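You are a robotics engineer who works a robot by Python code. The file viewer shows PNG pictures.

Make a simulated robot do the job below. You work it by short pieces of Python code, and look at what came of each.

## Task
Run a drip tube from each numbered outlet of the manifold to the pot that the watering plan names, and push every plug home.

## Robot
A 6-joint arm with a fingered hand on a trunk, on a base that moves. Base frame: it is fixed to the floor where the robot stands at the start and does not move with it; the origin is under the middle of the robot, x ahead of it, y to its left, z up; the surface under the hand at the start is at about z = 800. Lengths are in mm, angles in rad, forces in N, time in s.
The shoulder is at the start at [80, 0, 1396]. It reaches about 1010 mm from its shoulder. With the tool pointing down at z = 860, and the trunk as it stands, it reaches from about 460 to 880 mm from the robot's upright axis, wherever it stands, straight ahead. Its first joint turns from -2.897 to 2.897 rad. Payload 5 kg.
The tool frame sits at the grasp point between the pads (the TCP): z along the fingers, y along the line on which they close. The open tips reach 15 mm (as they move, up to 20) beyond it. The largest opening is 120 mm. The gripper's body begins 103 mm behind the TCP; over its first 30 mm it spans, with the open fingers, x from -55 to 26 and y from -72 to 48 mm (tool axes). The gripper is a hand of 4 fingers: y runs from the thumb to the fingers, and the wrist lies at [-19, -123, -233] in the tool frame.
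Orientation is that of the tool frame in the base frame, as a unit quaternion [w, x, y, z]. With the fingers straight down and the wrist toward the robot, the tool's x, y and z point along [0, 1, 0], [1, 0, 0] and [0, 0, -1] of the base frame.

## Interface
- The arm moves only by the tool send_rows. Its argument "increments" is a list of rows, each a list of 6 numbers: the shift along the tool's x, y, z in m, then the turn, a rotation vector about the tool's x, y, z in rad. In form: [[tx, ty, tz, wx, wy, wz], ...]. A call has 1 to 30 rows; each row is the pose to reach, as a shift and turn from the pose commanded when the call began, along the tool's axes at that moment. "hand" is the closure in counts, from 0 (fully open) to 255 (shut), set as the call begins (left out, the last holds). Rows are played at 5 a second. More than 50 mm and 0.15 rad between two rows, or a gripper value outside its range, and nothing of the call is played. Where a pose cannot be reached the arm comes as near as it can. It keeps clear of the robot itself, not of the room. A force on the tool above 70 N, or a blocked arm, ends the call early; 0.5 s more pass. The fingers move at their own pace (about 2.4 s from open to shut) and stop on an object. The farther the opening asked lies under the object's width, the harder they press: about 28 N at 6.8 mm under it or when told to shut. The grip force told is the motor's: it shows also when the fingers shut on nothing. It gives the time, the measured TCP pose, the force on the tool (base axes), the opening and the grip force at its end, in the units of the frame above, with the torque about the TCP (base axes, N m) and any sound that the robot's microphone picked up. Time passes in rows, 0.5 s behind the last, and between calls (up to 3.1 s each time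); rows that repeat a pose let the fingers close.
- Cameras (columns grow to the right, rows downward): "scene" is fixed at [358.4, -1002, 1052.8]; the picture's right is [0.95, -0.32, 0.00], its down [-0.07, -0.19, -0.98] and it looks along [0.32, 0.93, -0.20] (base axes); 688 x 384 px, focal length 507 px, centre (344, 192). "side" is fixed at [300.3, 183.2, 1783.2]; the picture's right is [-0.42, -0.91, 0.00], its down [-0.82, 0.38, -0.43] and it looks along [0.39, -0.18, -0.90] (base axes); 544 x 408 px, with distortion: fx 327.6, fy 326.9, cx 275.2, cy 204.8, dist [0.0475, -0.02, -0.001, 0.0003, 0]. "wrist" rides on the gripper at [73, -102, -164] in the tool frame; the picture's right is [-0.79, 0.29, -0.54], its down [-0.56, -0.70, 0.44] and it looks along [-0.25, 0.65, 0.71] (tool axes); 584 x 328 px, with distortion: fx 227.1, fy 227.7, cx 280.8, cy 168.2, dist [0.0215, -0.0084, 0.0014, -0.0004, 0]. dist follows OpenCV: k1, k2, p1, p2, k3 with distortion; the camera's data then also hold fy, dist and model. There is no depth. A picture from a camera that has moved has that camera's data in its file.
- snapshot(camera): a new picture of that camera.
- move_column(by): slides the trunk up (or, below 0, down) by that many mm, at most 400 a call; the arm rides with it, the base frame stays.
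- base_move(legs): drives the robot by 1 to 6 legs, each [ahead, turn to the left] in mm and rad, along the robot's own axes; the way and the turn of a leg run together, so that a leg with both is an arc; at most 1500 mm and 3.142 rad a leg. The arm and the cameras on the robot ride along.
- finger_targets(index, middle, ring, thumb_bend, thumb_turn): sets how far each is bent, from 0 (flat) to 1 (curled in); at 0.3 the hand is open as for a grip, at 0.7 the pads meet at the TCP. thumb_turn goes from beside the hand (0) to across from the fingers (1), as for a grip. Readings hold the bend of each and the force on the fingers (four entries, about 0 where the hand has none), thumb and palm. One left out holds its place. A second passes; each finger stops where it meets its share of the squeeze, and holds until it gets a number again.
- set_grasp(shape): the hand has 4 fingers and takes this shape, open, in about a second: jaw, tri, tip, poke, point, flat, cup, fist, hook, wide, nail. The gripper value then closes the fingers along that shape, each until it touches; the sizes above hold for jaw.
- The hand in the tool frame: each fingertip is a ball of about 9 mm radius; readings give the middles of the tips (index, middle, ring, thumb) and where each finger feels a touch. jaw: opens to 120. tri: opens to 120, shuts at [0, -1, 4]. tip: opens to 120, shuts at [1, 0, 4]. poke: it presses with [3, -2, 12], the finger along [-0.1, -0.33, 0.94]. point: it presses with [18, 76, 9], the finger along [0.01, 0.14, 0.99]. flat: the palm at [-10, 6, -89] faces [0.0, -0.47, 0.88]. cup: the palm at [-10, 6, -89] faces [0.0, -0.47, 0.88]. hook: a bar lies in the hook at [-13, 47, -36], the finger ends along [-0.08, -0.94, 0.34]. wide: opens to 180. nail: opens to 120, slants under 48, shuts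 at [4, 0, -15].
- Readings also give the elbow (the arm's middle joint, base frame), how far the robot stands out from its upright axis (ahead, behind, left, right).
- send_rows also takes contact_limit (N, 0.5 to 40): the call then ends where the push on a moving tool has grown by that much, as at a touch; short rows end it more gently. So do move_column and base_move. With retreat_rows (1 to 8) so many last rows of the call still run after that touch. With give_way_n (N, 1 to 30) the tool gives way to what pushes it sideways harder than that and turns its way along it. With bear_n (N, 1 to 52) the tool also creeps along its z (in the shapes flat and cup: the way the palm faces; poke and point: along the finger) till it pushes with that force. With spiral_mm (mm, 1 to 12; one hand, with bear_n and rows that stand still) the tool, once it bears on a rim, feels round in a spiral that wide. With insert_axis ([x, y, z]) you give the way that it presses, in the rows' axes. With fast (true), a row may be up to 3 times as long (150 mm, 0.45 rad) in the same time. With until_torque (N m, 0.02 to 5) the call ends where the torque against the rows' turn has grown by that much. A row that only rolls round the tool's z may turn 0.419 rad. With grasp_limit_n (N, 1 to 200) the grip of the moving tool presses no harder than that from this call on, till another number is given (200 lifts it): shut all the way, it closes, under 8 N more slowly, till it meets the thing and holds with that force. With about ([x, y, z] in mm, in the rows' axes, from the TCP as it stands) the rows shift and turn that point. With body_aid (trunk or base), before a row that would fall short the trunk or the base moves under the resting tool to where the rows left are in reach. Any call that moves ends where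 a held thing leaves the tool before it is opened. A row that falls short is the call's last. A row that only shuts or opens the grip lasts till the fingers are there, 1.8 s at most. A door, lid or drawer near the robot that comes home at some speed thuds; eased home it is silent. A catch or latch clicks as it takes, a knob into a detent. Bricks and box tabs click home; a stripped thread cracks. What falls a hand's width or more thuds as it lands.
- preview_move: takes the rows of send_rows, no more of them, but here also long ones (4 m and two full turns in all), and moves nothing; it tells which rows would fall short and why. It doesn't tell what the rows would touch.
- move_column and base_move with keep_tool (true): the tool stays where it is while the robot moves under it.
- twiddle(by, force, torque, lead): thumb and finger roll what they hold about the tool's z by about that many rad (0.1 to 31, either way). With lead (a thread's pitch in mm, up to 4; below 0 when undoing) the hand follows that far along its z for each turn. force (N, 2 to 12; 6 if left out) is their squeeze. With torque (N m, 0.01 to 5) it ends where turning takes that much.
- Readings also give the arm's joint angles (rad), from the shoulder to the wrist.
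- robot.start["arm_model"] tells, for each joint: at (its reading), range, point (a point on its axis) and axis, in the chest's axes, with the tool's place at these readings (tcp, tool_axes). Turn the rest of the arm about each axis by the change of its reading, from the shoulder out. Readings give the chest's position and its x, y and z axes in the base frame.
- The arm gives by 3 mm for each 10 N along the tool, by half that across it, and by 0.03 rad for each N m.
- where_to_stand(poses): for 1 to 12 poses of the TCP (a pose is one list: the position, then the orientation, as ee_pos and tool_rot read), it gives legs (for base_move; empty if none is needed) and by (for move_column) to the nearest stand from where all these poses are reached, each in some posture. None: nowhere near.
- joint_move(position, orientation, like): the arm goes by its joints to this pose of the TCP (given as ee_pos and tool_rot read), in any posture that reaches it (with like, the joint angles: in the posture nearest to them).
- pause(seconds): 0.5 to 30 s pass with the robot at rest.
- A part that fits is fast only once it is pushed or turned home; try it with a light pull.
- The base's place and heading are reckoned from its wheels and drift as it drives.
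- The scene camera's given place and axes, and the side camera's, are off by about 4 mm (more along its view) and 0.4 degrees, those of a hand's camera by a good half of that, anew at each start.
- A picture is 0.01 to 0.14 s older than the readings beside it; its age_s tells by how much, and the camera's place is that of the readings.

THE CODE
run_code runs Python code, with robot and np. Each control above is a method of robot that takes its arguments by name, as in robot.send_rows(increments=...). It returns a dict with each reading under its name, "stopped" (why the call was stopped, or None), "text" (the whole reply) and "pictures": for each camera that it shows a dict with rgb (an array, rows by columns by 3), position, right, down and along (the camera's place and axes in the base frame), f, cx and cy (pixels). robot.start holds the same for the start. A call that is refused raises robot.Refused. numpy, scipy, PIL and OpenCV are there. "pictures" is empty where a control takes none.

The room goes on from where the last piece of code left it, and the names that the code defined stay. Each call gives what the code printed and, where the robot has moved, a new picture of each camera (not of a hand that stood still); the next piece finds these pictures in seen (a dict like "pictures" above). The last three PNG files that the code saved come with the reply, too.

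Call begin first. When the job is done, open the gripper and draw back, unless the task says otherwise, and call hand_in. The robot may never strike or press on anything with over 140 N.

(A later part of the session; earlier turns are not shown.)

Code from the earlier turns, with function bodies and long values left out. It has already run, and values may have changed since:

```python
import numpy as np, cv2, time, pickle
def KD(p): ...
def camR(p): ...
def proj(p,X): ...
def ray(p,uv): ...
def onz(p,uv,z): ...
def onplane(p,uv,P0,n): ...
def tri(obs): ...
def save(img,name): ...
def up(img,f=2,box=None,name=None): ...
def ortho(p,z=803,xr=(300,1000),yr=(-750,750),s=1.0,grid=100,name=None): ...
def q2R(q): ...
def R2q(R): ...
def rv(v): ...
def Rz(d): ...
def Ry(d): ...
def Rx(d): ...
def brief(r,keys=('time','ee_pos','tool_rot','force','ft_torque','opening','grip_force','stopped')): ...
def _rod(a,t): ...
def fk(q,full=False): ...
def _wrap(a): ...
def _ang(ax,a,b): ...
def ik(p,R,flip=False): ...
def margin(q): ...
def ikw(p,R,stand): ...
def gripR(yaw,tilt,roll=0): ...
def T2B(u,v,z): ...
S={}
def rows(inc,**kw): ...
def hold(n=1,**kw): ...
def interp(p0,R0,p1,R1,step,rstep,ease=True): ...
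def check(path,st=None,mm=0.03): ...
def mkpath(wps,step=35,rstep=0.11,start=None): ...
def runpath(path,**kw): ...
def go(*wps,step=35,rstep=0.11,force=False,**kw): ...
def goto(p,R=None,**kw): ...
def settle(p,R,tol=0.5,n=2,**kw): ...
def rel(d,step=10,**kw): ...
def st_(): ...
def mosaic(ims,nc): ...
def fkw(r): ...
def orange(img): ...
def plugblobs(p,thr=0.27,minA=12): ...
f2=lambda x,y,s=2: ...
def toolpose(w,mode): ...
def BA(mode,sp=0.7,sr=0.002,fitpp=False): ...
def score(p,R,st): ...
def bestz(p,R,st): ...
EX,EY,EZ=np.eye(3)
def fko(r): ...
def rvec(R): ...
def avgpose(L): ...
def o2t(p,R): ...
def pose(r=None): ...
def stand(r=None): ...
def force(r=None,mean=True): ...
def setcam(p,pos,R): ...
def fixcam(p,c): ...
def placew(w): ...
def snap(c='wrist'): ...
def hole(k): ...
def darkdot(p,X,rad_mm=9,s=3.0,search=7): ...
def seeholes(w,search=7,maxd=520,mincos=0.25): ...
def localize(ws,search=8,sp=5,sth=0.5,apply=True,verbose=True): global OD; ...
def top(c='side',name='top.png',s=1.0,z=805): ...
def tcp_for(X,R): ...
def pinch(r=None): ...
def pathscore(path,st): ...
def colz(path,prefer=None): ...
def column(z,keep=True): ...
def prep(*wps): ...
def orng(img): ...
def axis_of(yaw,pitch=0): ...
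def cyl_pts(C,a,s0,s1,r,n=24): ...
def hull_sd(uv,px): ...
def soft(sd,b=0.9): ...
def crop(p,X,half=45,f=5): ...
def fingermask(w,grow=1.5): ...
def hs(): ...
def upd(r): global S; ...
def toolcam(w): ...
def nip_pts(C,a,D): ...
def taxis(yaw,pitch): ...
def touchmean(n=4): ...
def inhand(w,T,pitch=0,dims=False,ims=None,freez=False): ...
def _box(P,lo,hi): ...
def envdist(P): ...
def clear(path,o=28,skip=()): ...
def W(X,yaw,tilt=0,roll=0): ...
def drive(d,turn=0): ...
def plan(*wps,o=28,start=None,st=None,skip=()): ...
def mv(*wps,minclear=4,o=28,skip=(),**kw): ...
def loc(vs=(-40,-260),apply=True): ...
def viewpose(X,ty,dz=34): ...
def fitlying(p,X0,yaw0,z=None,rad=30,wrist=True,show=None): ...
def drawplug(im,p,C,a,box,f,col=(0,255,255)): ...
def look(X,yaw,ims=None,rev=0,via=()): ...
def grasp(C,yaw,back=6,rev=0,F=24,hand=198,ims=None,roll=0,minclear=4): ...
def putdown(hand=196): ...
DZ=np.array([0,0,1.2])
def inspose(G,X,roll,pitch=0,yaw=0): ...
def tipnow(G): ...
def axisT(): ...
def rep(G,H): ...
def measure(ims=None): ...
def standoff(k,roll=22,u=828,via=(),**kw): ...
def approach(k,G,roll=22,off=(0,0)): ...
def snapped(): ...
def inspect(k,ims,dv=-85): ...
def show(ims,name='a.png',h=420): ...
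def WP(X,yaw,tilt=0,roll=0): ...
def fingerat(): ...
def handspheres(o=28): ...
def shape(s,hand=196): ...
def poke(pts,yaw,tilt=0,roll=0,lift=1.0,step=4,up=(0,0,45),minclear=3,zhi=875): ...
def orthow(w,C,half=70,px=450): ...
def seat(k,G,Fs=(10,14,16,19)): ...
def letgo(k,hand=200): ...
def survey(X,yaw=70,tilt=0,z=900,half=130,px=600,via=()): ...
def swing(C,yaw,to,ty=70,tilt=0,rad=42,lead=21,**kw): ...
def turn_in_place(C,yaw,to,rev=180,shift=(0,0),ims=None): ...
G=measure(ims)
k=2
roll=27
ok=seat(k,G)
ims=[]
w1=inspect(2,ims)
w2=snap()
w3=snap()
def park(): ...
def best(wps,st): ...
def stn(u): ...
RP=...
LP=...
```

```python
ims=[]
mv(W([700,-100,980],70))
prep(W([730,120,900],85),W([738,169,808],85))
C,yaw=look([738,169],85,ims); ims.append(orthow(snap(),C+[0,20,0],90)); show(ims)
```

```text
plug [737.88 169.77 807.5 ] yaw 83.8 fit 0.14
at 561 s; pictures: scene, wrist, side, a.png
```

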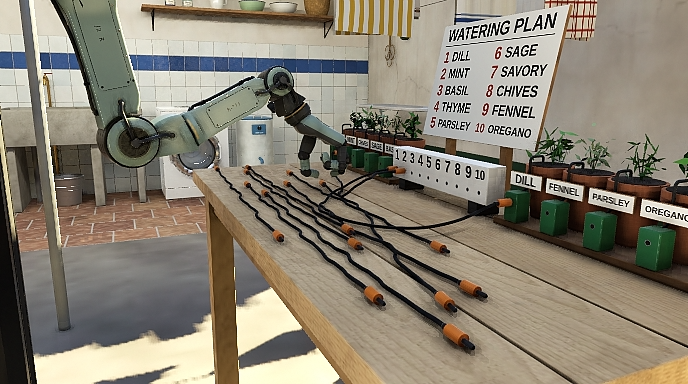

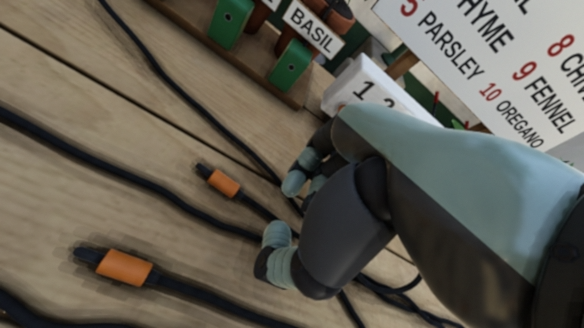

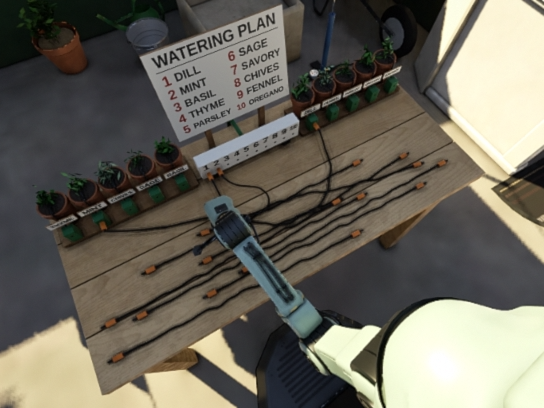

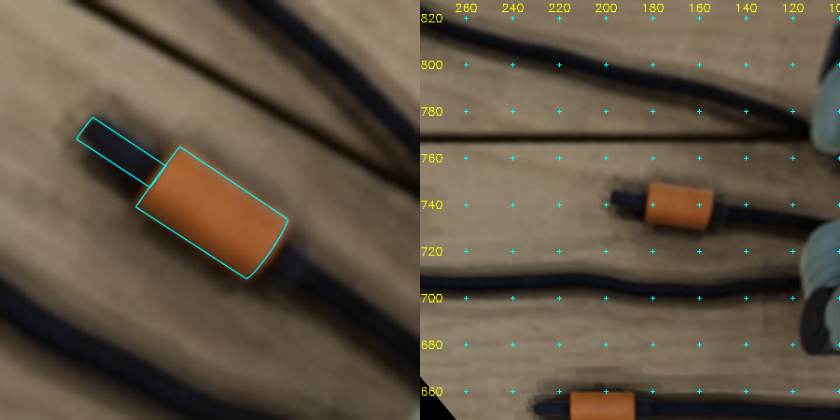

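```python
ims=[]; grasp(C,yaw,back=6,F=25,ims=ims)
wps=[W([738,200,835],86),W([730,400,870],88,10)]
mv(*wps,step=20,contact_limit=4); hs()
if not S['stopped']:
    wps=[W([740,520,1050],88,40)]
    mv(*wps,step=20,rstep=0.06,contact_limit=4); hs()
_=top()
```

```text
>> stopped in row 10: the force on the tool changed by as much as was asked 
down at [737.04 164.7  811.2 ] off [-0.19  0.89  3.7 ] touch None
pinch [737.33 164.72 817.11] F [0.14 0.21 0.1 ] open 3.2 grip 24.9 tips [6.3, 9.4, -14.5] [2.6, -15.1, -16.7] ff [24.1, 24.1] touch [[3.6, 3.3, -10.5], None, None, [3.8, -7.8, -11.5]]
pinch [729.87 400.16 870.58] F [-0.29 -1.08 -1.2 ] open 3.1 grip 24.8 tips [6.3, 9.4, -14.5] [2.6, -15.1, -16.7] ff [24.1, 24.1] touch [[3.6, 4.7, -11.7], None, None, [2.3, -9.0, -11.3]]
pinch [ 740.92  519.44 1052.17] F [-0.26 -0.68 -0.7 ] open 3.1 grip 24.6 tips [6.3, 9.4, -14.5] [2.6, -15.1, -16.7] ff [24.1, 24.1] touch [[4.1, 4.4, -10.9], None, None, [3.1, -8.6, -11.6]]
at 592 s; pictures: scene, wrist, side, top.png
```

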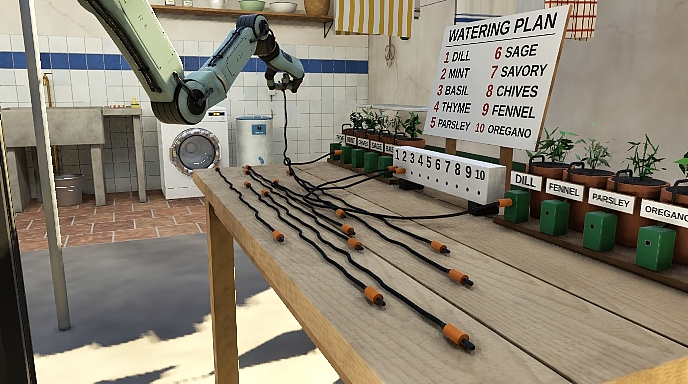

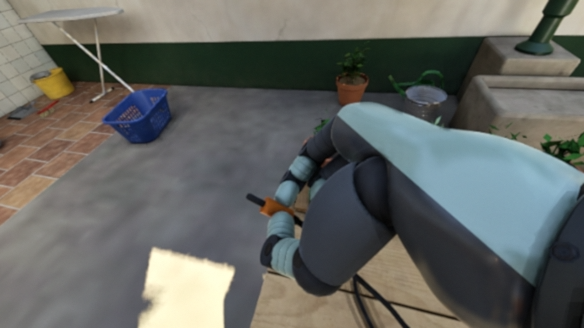

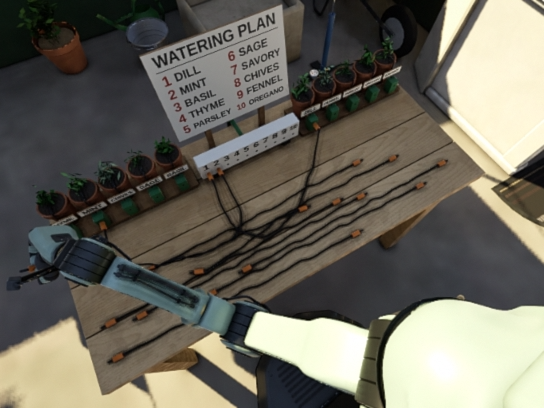

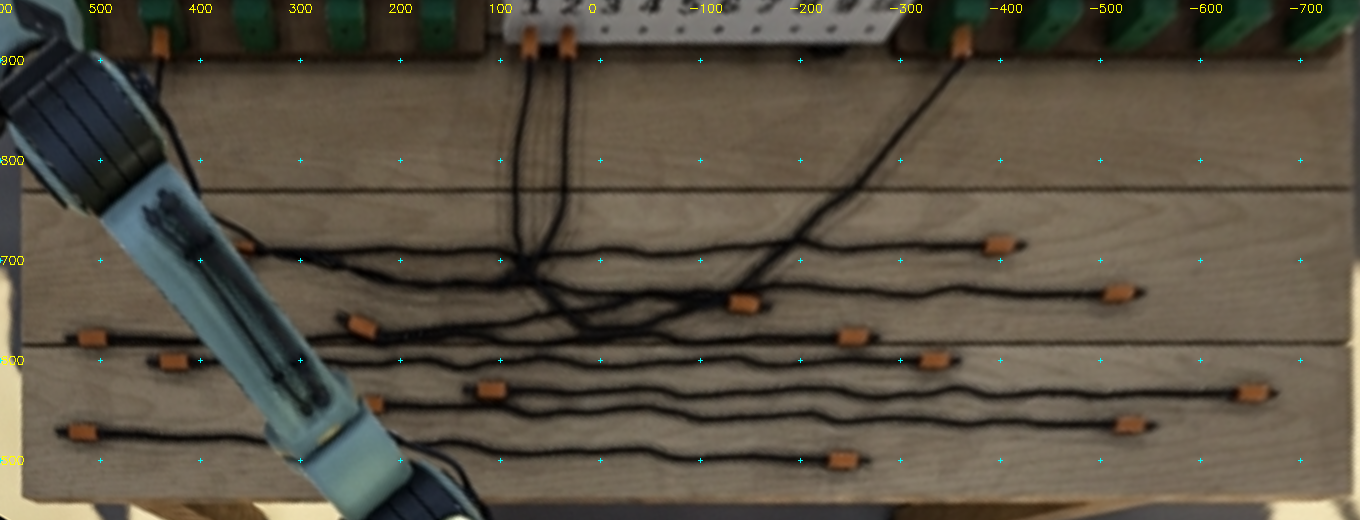

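```python
mv(W([730,520,1200],88,55),step=20,rstep=0.06,contact_limit=4); hs()
a=ortho(snap('side'),z=805,xr=(540,940),yr=(-400,600),s=1.0)
if not S['stopped']: mv(W([730,520,1350],88,65),step=20,rstep=0.06,contact_limit=4); hs()
b=ortho(snap('side'),z=805,xr=(540,940),yr=(-400,600),s=1.0)
save(np.vstack([a,b]),'top.png')
```

```text
pinch [ 727.7   521.66 1199.17] F [ 0.51  0.06 -1.2 ] open 3.1 grip 24.4 tips [6.3, 9.4, -14.5] [2.6, -15.1, -16.7] ff [24.2, 24.5] touch [[4.3, 4.3, -11.5], None, None, [3.9, -9.4, -12.7]]
pinch [ 732.24  517.53 1349.86] F [-0.62 -0.15  0.  ] open 3.1 grip 25.0 tips [6.3, 9.4, -14.5] [2.6, -15.1, -16.7] ff [24.1, 24.3] touch [[3.9, 4.3, -11.1], None, None, [3.8, -8.5, -12.6]]
at 606 s; pictures: scene, wrist, side, top.png
```

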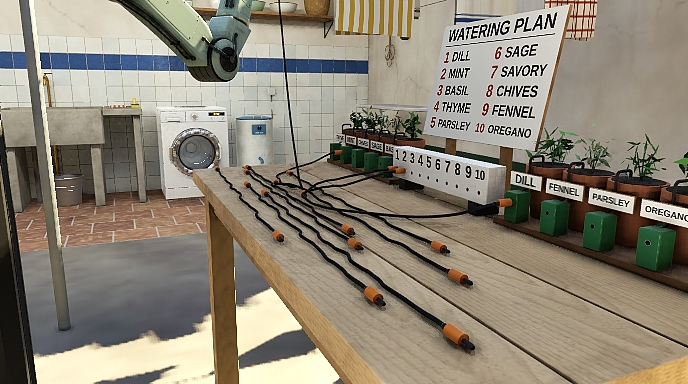

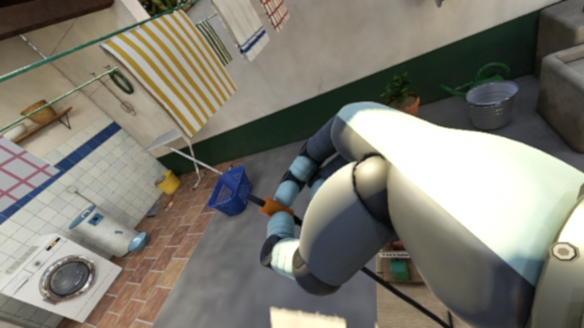

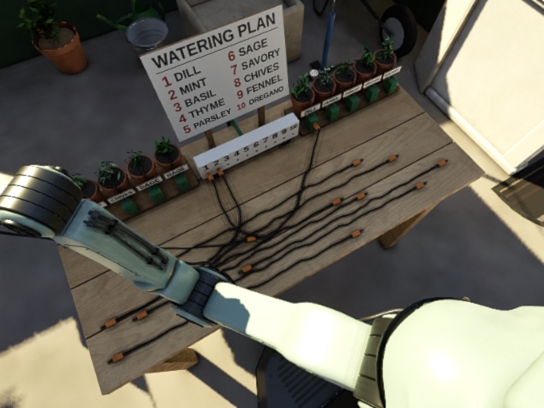

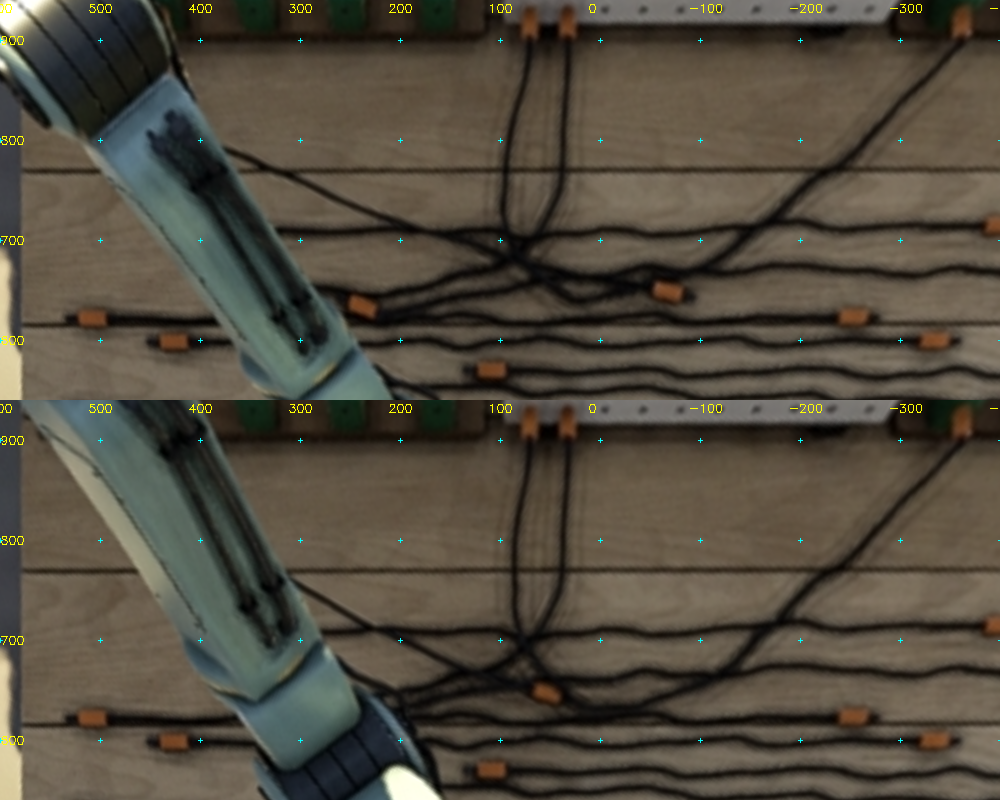

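```python
w=snap(); sc_=snap('scene')
a,e=tri([(w,np.array([190,133.])),(sc_,np.array([336,33.]))]); print(a,e)
b,e=tri([(w,np.array([235,88.])),(sc_,np.array([412,37.]))]); print(b,e)
n=np.cross(b-a,EZ); n/=np.linalg.norm(n)
for uv in([103,44],[185,12],[0,81]): print(onplane(w,np.array(uv,float),a,n))
save(up(w['rgb'],3,(0,0,330,200)),'a.png')
```

```text
[1155.07 1066.99 1283.78] [3.0, 2.45]
[1515.94 1052.27 1275.23] [0.49, 0.48]
[1148.93 1067.24 1608.5 ]
[1523.76 1051.95 1597.32]
[ 908.87 1077.04 1621.24]
at 606 s; pictures: a.png
```

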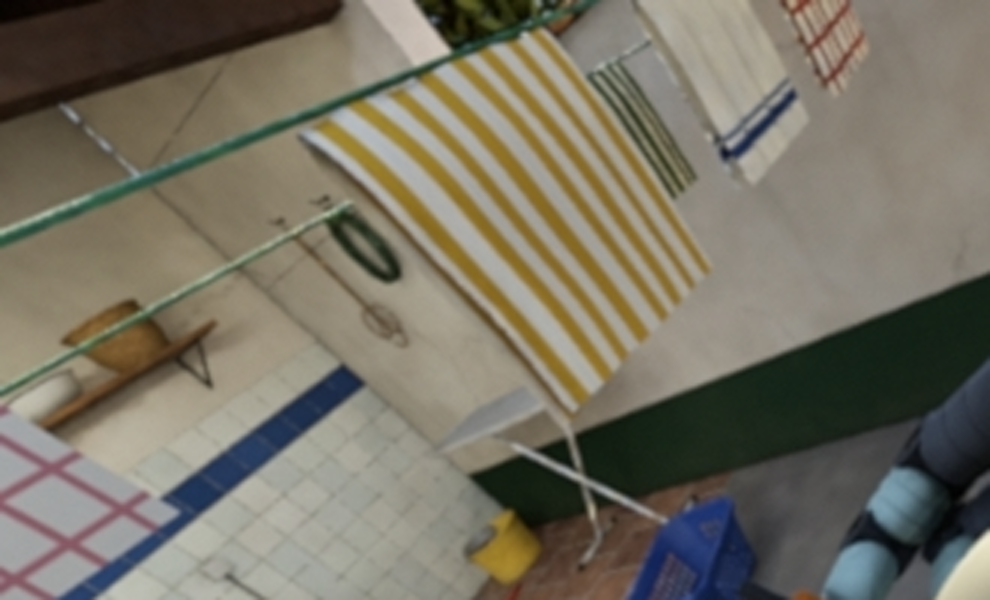

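```python
wa=w
mv(W([730,480,1450],88,65),step=20,rstep=0.06,contact_limit=4); hs(); wb=snap()
save(np.hstack([up(wa['rgb'],2,(0,0,400,328)),up(wb['rgb'],2,(0,0,400,328))]),'a.png')
```

```text
pinch [ 728.77  479.17 1447.96] F [-0.02 -0.2  -0.8 ] open 3.1 grip 24.8 tips [6.3, 9.4, -14.5] [2.6, -15.1, -16.7] ff [24.3, 24.3] touch [[3.5, 4.5, -10.3], None, None, [2.7, -9.5, -12.0]]
at 611 s; pictures: scene, wrist, side, a.png
```

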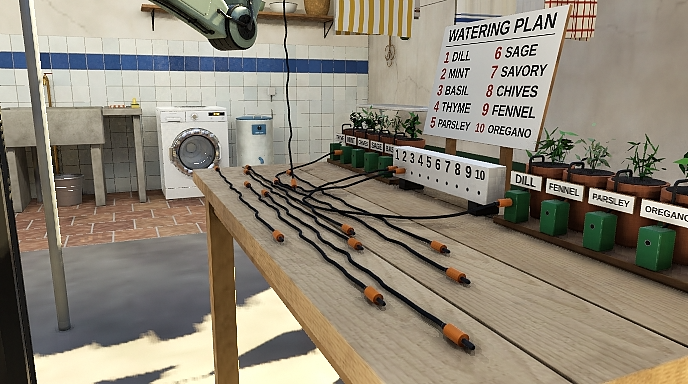

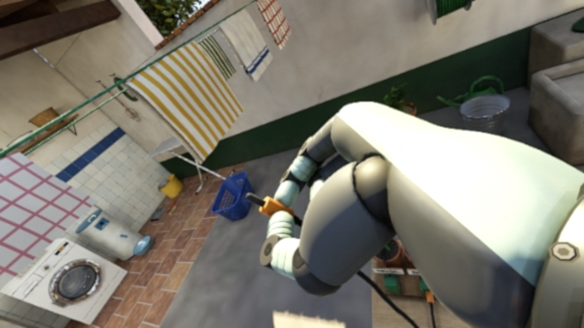

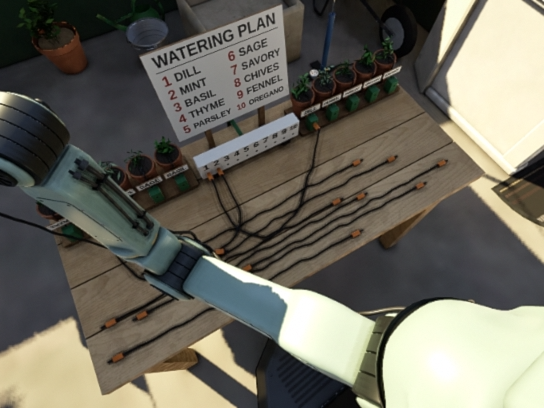

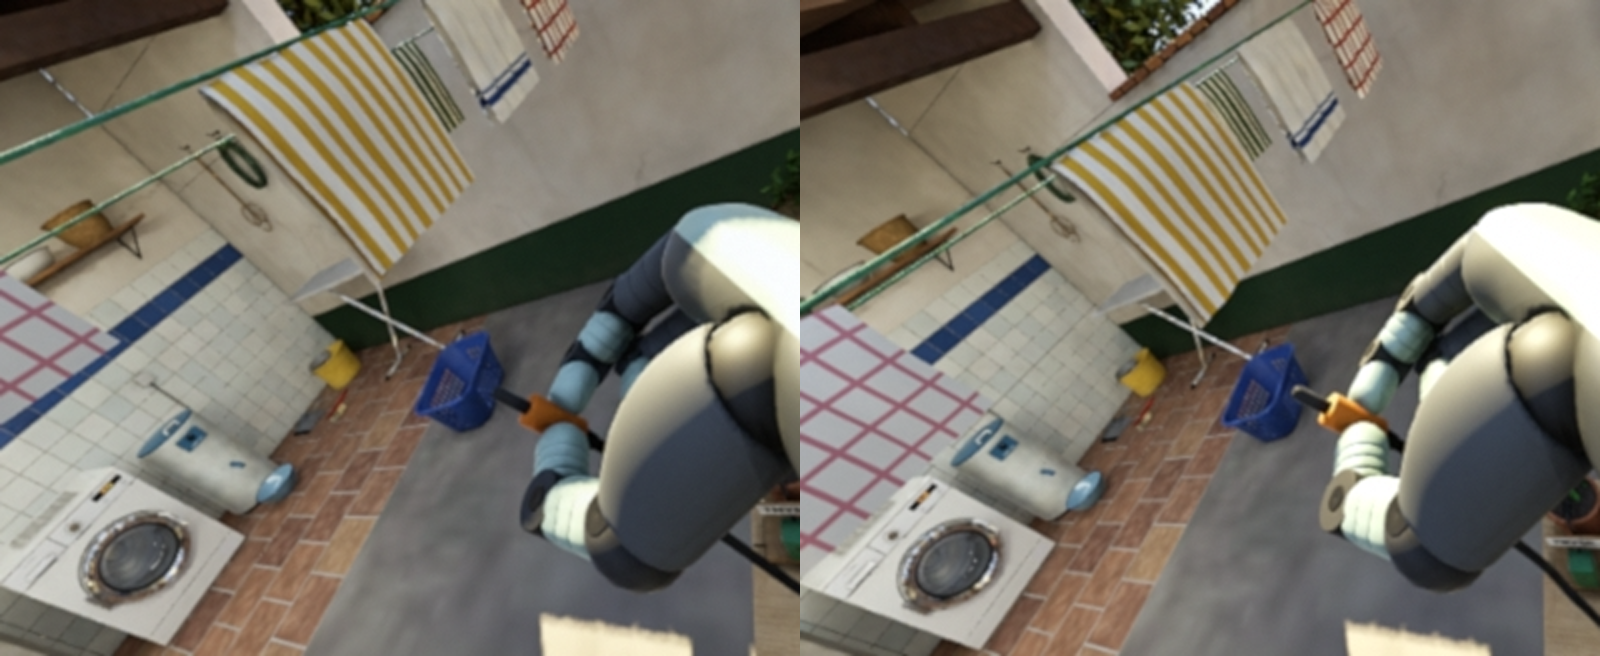

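```python
wps=[W([690,300,1560],80,70),W([690,280,1640],70,75)]
print(plan(*wps)); mv(*wps,step=12,rstep=0.04); hs()
wps=[W([770,510,1640],10,75)]
print(plan(*wps)); mv(*wps,step=8,rstep=0.04); upd(robot.pause(seconds=3)); hs()
s1=snap('scene'); w=snap(); show([up(s1['rgb'],4,(230,60,400,220)),up(w['rgb'],2,(292,100,584,328))],h=560)
```

```text
z 1550 score -0.03 clear (450.3, 'sign', 'sphere16', 'at 1/11')
Traceback (most recent call last):
  File "code65", line 3, in <module>
    print(plan(*wps)); mv(*wps,step=12,rstep=0.04); hs()
                       ~~^^^^^^^^^^^^^^^^^^^^^^^^^
RuntimeError: no trunk height: z 1550 score -0.03
at 611 s; pictures: none, as the robot has not moved
```

```python
for wps in ([W([750,380,1560],80,75),W([760,380,1640],70,80)],[W([750,400,1560],70,85),W([760,400,1640],60,90)]):
    print(plan(*wps))
mv(*wps,step=12,rstep=0.04); hs()
wps=[W([770,510,1640],20,90)]
print(plan(*wps)); mv(*wps,step=8,rstep=0.04); upd(robot.pause(seconds=3)); hs()
s1=snap('scene'); w=snap(); show([up(s1['rgb'],4,(230,60,400,220)),up(w['rgb'],2,(292,100,584,328))],h=560)
```

```text
z 1550 score 0.35 clear (449.5, 'sign', 'sphere16', 'at 2/9')
z 1475 score 0.38 clear (450.3, 'sign', 'sphere16', 'at 1/9')
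pinch [ 760.26  401.44 1642.52] F [-0.89  0.18  0.6 ] open 3.0 grip 24.7 tips [6.3, 9.4, -14.5] [2.6, -15.1, -16.7] ff [24.3, 24.4] touch [[4.5, 4.0, -10.3], None, None, [4.3, -8.6, -12.1]]
z 1475 score 0.44 clear (527.8, 'sign', 'sphere16', 'at 1/8')
pinch [ 769.75  508.63 1638.58] F [ 0.09  0.02 -0.54] open 2.9 grip 24.8 tips [6.3, 9.4, -14.5] [2.6, -15.1, -16.7] ff [24.4, 24.3] touch [[3.7, 4.4, -10.6], None, None, [4.1, -9.0, -12.6]]
at 624 s; pictures: scene, wrist, side, a.png
```

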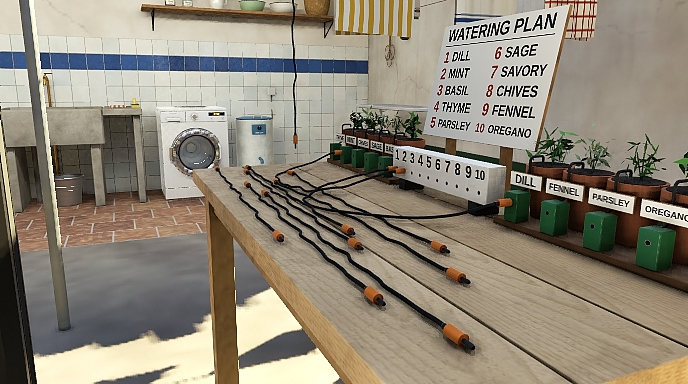

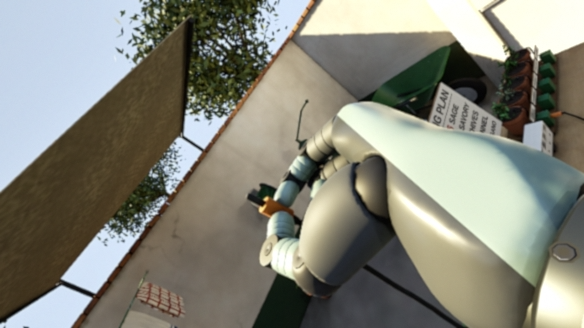

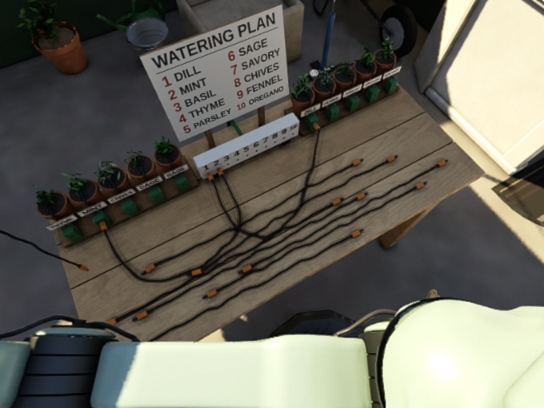

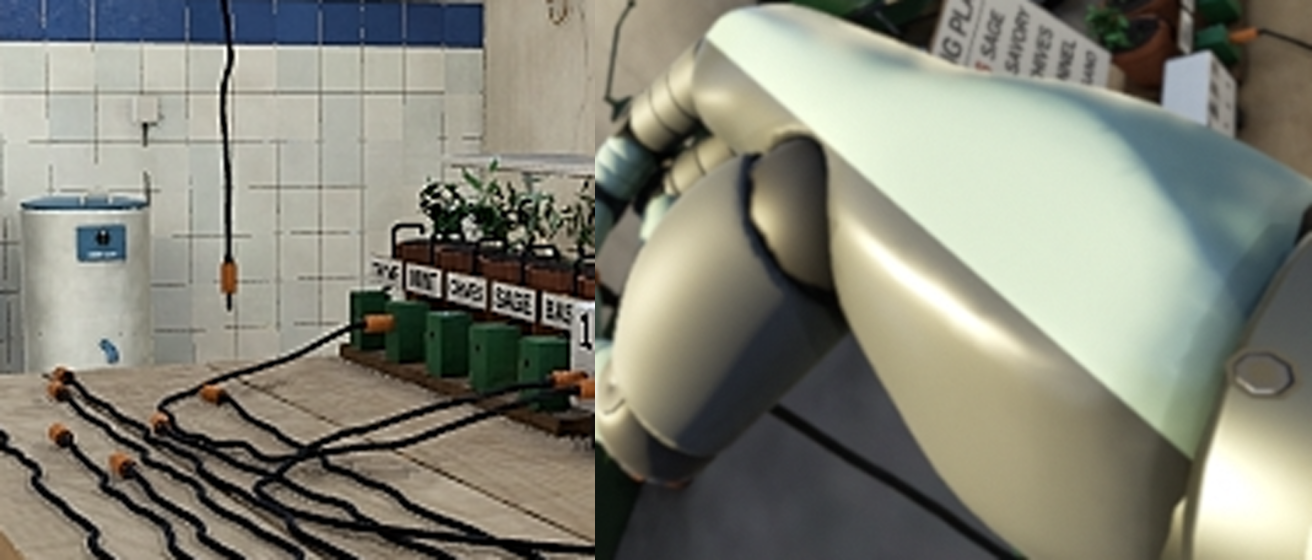

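```python
lib15='''
def laypath(xy,yaws,z0=1578,z1=900,tilt0=90,tilt1=15,roll1=0,n=24):
    "descend from z0 to z1 while moving along the polyline xy"
    xy=np.array(xy,float); s=np.r_[0,np.cumsum(np.linalg.norm(np.diff(xy,axis=0),axis=1))]; s/=s[-1]
    out=[]
    for t in np.linspace(0,1,n+1)[1:]:
        p=[np.interp(t,s,xy[:,0]),np.interp(t,s,xy[:,1]),z0+(z1-z0)*t]
        out.append(W(p,np.interp(t,s,yaws),np.interp(t,[0,.35,1],[tilt0,min(tilt0,65),tilt1]),roll1*t))
    return out
def mvseg(wps,nseg=4,**kw):
    "long path in pieces, with the trunk following"
    k=int(np.ceil(len(wps)/nseg))
    for i in range(0,len(wps),k):
        r=mv(*wps[i:i+k],**kw)
        if r['stopped']: raise RuntimeError('stopped')
def planseg(wps,start,nseg=4):
    k=int(np.ceil(len(wps)/nseg))
    for i in range(0,len(wps),k):
        print('  ',plan(*wps[i:i+k],start=start)); start=wps[i:i+k][-1]
'''
open('lib15.py','w').write(lib15); exec(lib15)
w0=W([770,535,1582],20,90)
LP_=laypath([(770,535),(765,100),(750,-20),(780,-70)],[20,10,0,0],z0=1582,z1=915,tilt1=20)
planseg(LP_,w0)
```

```text
z 1550 score 0.42 clear (409.4, 'sign', 'sphere7', 'at 13/13')
   z 1550 score 0.37 clear (286.9, 'sign', 'sphere7', 'at 13/13')
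   z 1475 score 0.26 clear (212.4, 'plantBASIL', 'sphere0', 'at 13/13')
   z 1450 score 0.25 clear (112.8, 'manifold', 'sphere6', 'at 13/13')
at 624 s; pictures: none, as the robot has not moved
```

```python
mv(W([770,535,1640],20,90),step=8); upd(robot.pause(seconds=2))
mv(w0,step=10)
mvseg(LP_,step=15,rstep=0.05); hs()
_=top()
```

```text
pinch [779.27 -70.94 912.94] F [-0.14 -0.49 -0.5 ] open 2.4 grip 25.3 tips [5.3, 10.2, -14.6] [2.5, -14.7, -16.0] ff [24.7, 25.2] touch [[3.8, 4.0, -11.5], None, None, [2.5, -9.3, -11.2]]
at 650 s; pictures: scene, wrist, side, top.png
```

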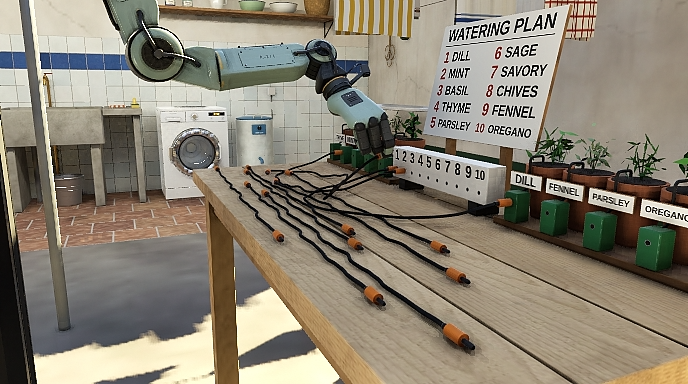

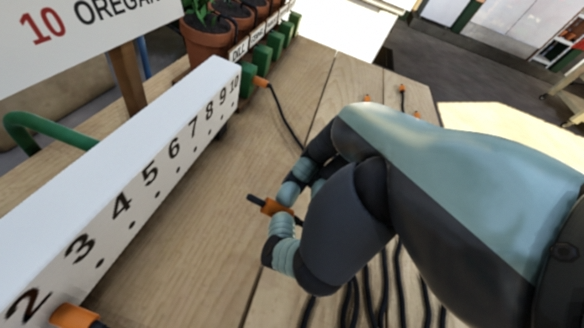

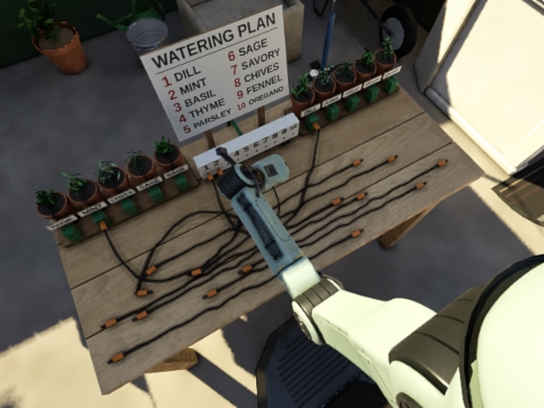

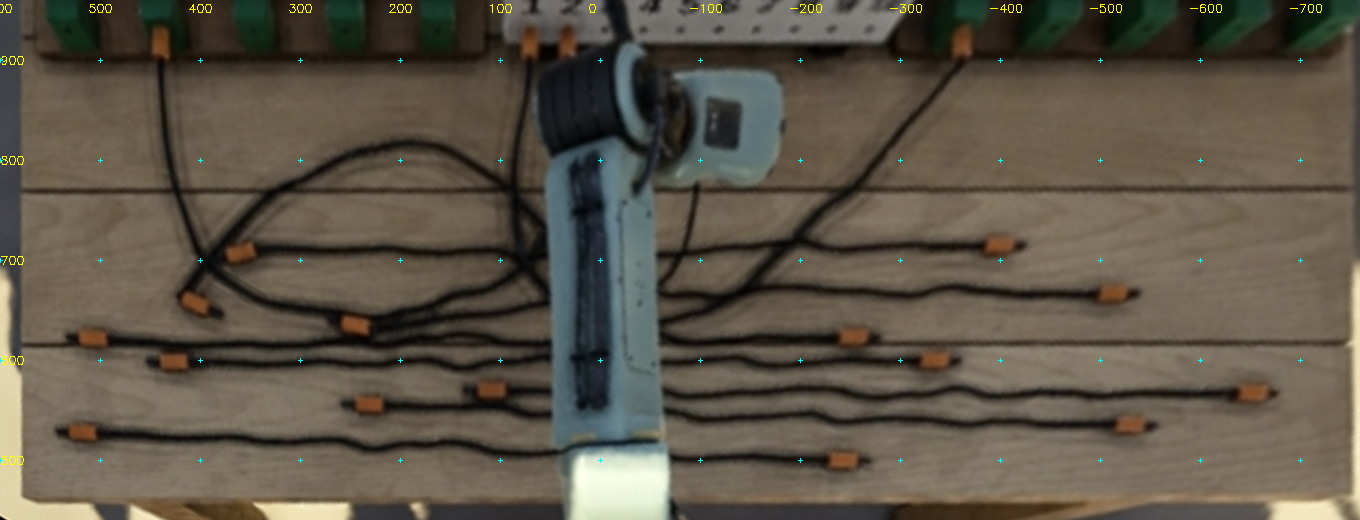

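```python
up_=[W([770,0,1050],5,40),W([760,150,1250],10,60),W([750,300,1450],15,80),W([750,380,1630],20,90)]
planseg(up_,pose(),4)
mvseg(up_,4,step=14,rstep=0.05)
mv(W([800,395,1630],20,90),step=6); upd(robot.pause(seconds=3)); hs()
s1=snap('scene'); s2=snap('side')
show([up(s1['rgb'],4,(230,60,400,220)),up(s2['rgb'],4,(50,180,260,340))],h=560)
```

```text
z 1375 score 0.30 clear (113.2, 'manifold', 'sphere6', 'at 1/6')
   z 1425 score 0.25 clear (189.0, 'manifold', 'sphere6', 'at 1/9')
   z 1475 score 0.35 clear (288.0, 'sign', 'sphere7', 'at 1/9')
   z 1550 score 0.49 clear (406.7, 'sign', 'sphere7', 'at 1/7')
pinch [ 798.48  394.44 1630.83] F [-0.04  0.   -0.34] open 1.0 grip 25.5 tips [6.9, 8.1, -13.4] [1.7, -14.9, -16.0] ff [23.7, 23.3] touch [[4.8, 4.0, -11.0], None, None, [4.8, -9.3, -10.1]]
at 672 s; pictures: scene, wrist, side, a.png
```

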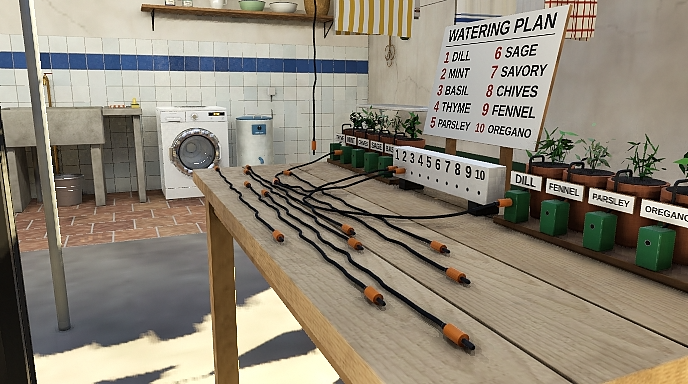

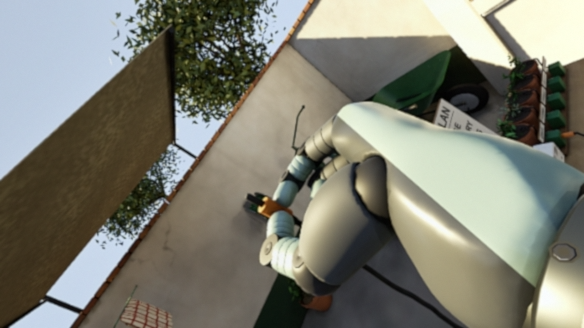

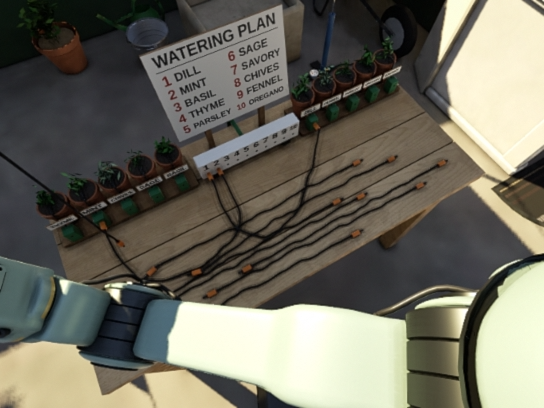

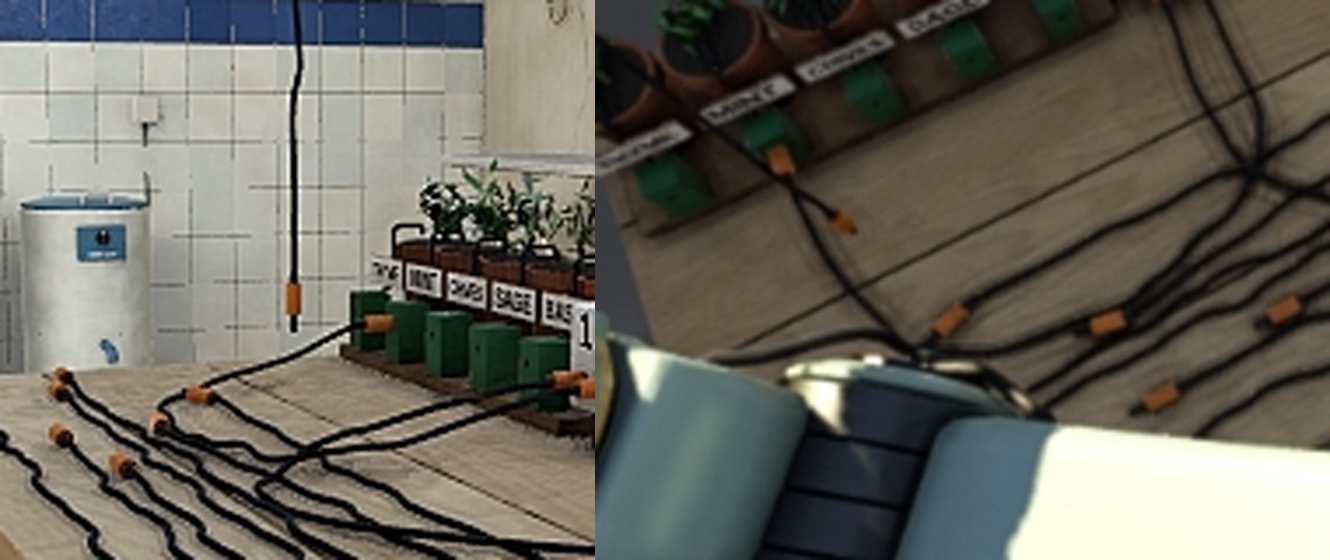

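```python
hold(2,hand=255,grasp_limit_n=16)
wps=[W([800,395,1584],20,90),W([800,330,1570],18,88),W([795,230,1535],15,85),W([785,120,1470],12,78)]
mv(*wps,step=10,rstep=0.04); hs()
a=ortho(snap('side'),z=805,xr=(600,940),yr=(-400,600),s=1.0)
LP_=laypath([(785,120),(735,-120),(740,-230),(790,-240),(810,-170)],[12,5,0,0,0],z0=1470,z1=1010,tilt0=78,tilt1=35,n=12)
planseg(LP_,pose(),3)
mvseg(LP_,3,step=15,rstep=0.05); hs()
b=ortho(snap('side'),z=805,xr=(600,940),yr=(-400,600),s=1.0)
save(np.vstack([a,b]),'top.png')
```

```text
pinch [ 786.31  118.16 1471.06] F [0.06 0.7  0.  ] open 1.1 grip 16.1 tips [5.7, 10.4, -13.4] [2.1, -14.7, -15.8] ff [18.0, 17.4] touch [[2.9, 4.2, -9.2], None, None, [2.7, -8.9, -8.1]]
   z 1550 score 0.17 clear (314.1, 'sign', 'sphere6', 'at 9/9')
   z 1500 score 0.12 clear (282.2, 'plantDILL', 'sphere7', 'at 9/9')
   z 1425 score 0.25 clear (133.8, 'manifold', 'sphere6', 'at 9/9')
pinch [ 809.65 -168.16 1007.8 ] F [-0.13 -0.39  0.7 ] open 1.0 grip 15.7 tips [4.8, 8.9, -12.7] [1.3, -15.3, -16.5] ff [16.5, 16.4] touch [[2.4, 4.1, -8.9], None, None, [-1.4, -7.7, -6.9]]
at 695 s; pictures: scene, wrist, side, top.png
```

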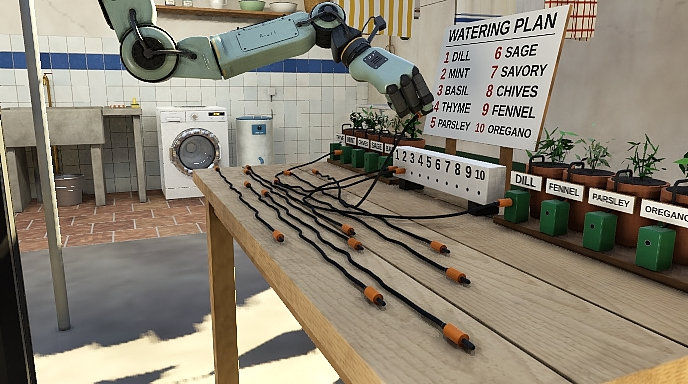

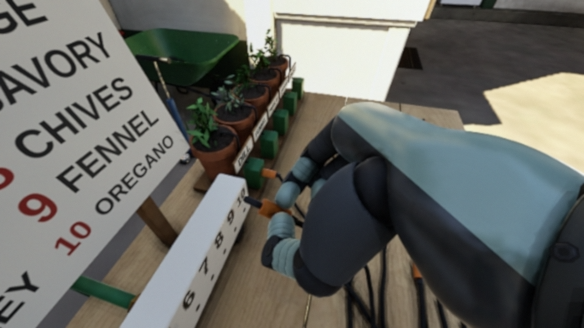

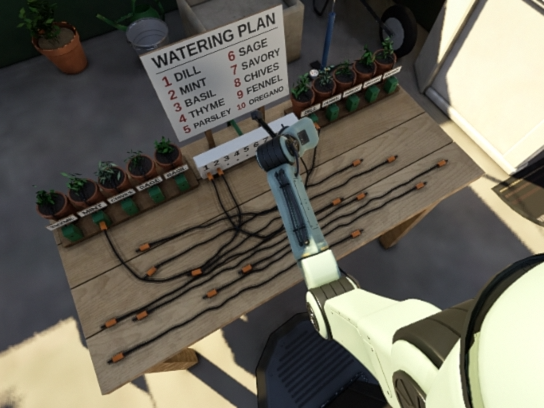

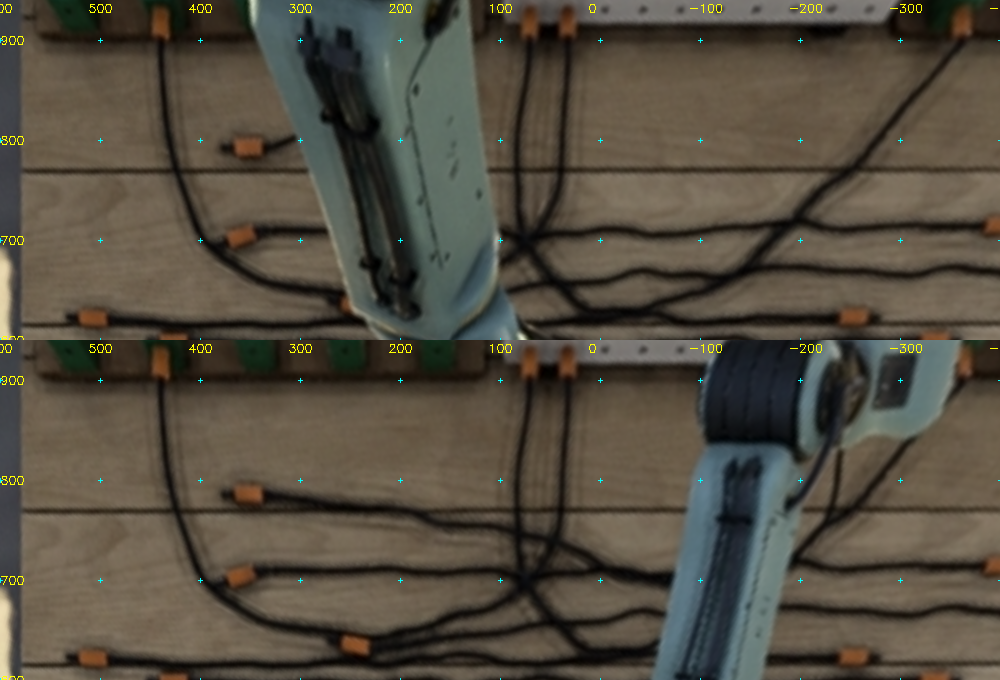

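```python
lib16='''
def pitchview(G,T,w,name='b.png'):
    sc_=snap('scene'); p,R=w['pose']; im,box=crop(sc_,p+R@[22,-3,-12],21,14)
    for pitch,col in((-10,(255,0,0)),(0,(0,255,255)),(10,(0,80,255))):
        g=inhand(w,T,pitch=pitch); print('  pitch',pitch,g['x'],g['tip'],'rms %.2f'%g['rms'])
        uv=proj(sc_,np.array([p+R@g['C'],p+R@g['tip']])); cv2.polylines(im,[np.round(((uv-box[:2]+.5)*14-.5)*8).astype(np.int32)],False,col,1,cv2.LINE_AA,3)
    return im
'''
open('lib16.py','w').write(lib16); exec(lib16)
mv(W([815,-130,930],-15,15),W([822,-110,866],-30,0),step=12,rstep=0.05,o=14); hold(2); hs()
T=touchmean(4); print(T); w=snap(); ims=[]; G=inhand(w,T+DZ,ims=ims); ims.append(pitchview(G,T+DZ,w)); show(ims,h=560)
```

```text
>> stopped in row 16: the held thing left the tool 
pinch [ 819.92 -116.81  890.79] F [-0.09 -0.01  0.06] open 0.0 grip 15.9 tips [7.4, 4.9, -15.1] [4.4, -7.7, -18.2] ff [0.0, 0.0] touch None
Traceback (most recent call last):
  File "code71", line 12, in <module>
    T=touchmean(4); print(T); w=snap(); ims=[]; G=inhand(w,T+DZ,ims=ims); ims.append(pitchview(G,T+DZ,w)); show(ims,h=560)
RuntimeError: nothing between the tips: None
at 701 s; pictures: scene, wrist, side
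```

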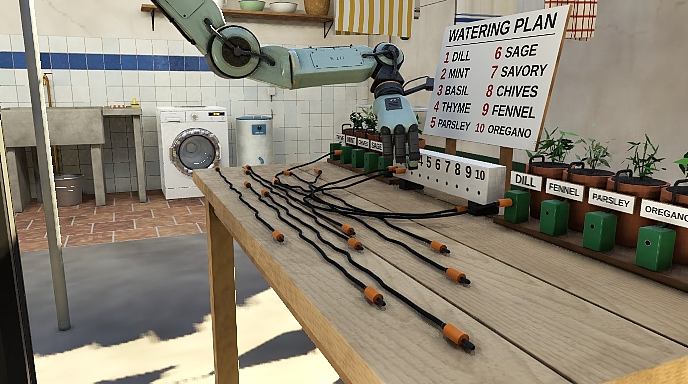

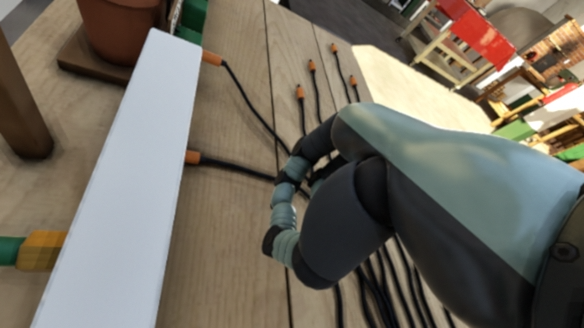

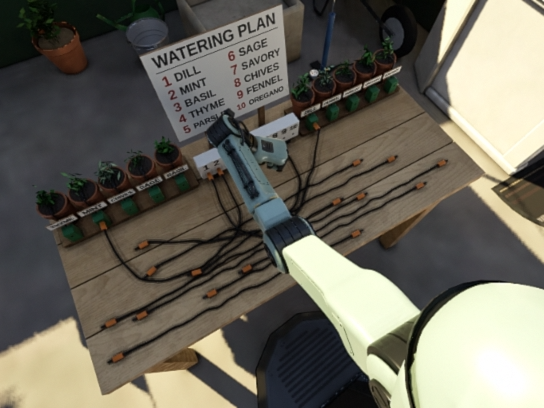

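```python
shape('nail'); ims=[]
w,im=survey([850,-200],yaw=60,half=110); ims.append(im)
try: print(fitlying(w,[870,-210],-20,show=ims,rad=50))
except Exception as ex: print(ex)
show(ims,h=500); park(); _=top()
```

```text
(array([ 899.  , -204.71,  807.5 ]), np.float64(0.9228859502298121), 0.2107905725603174)
at 710 s; pictures: scene, wrist, side, a.png, top.png
```

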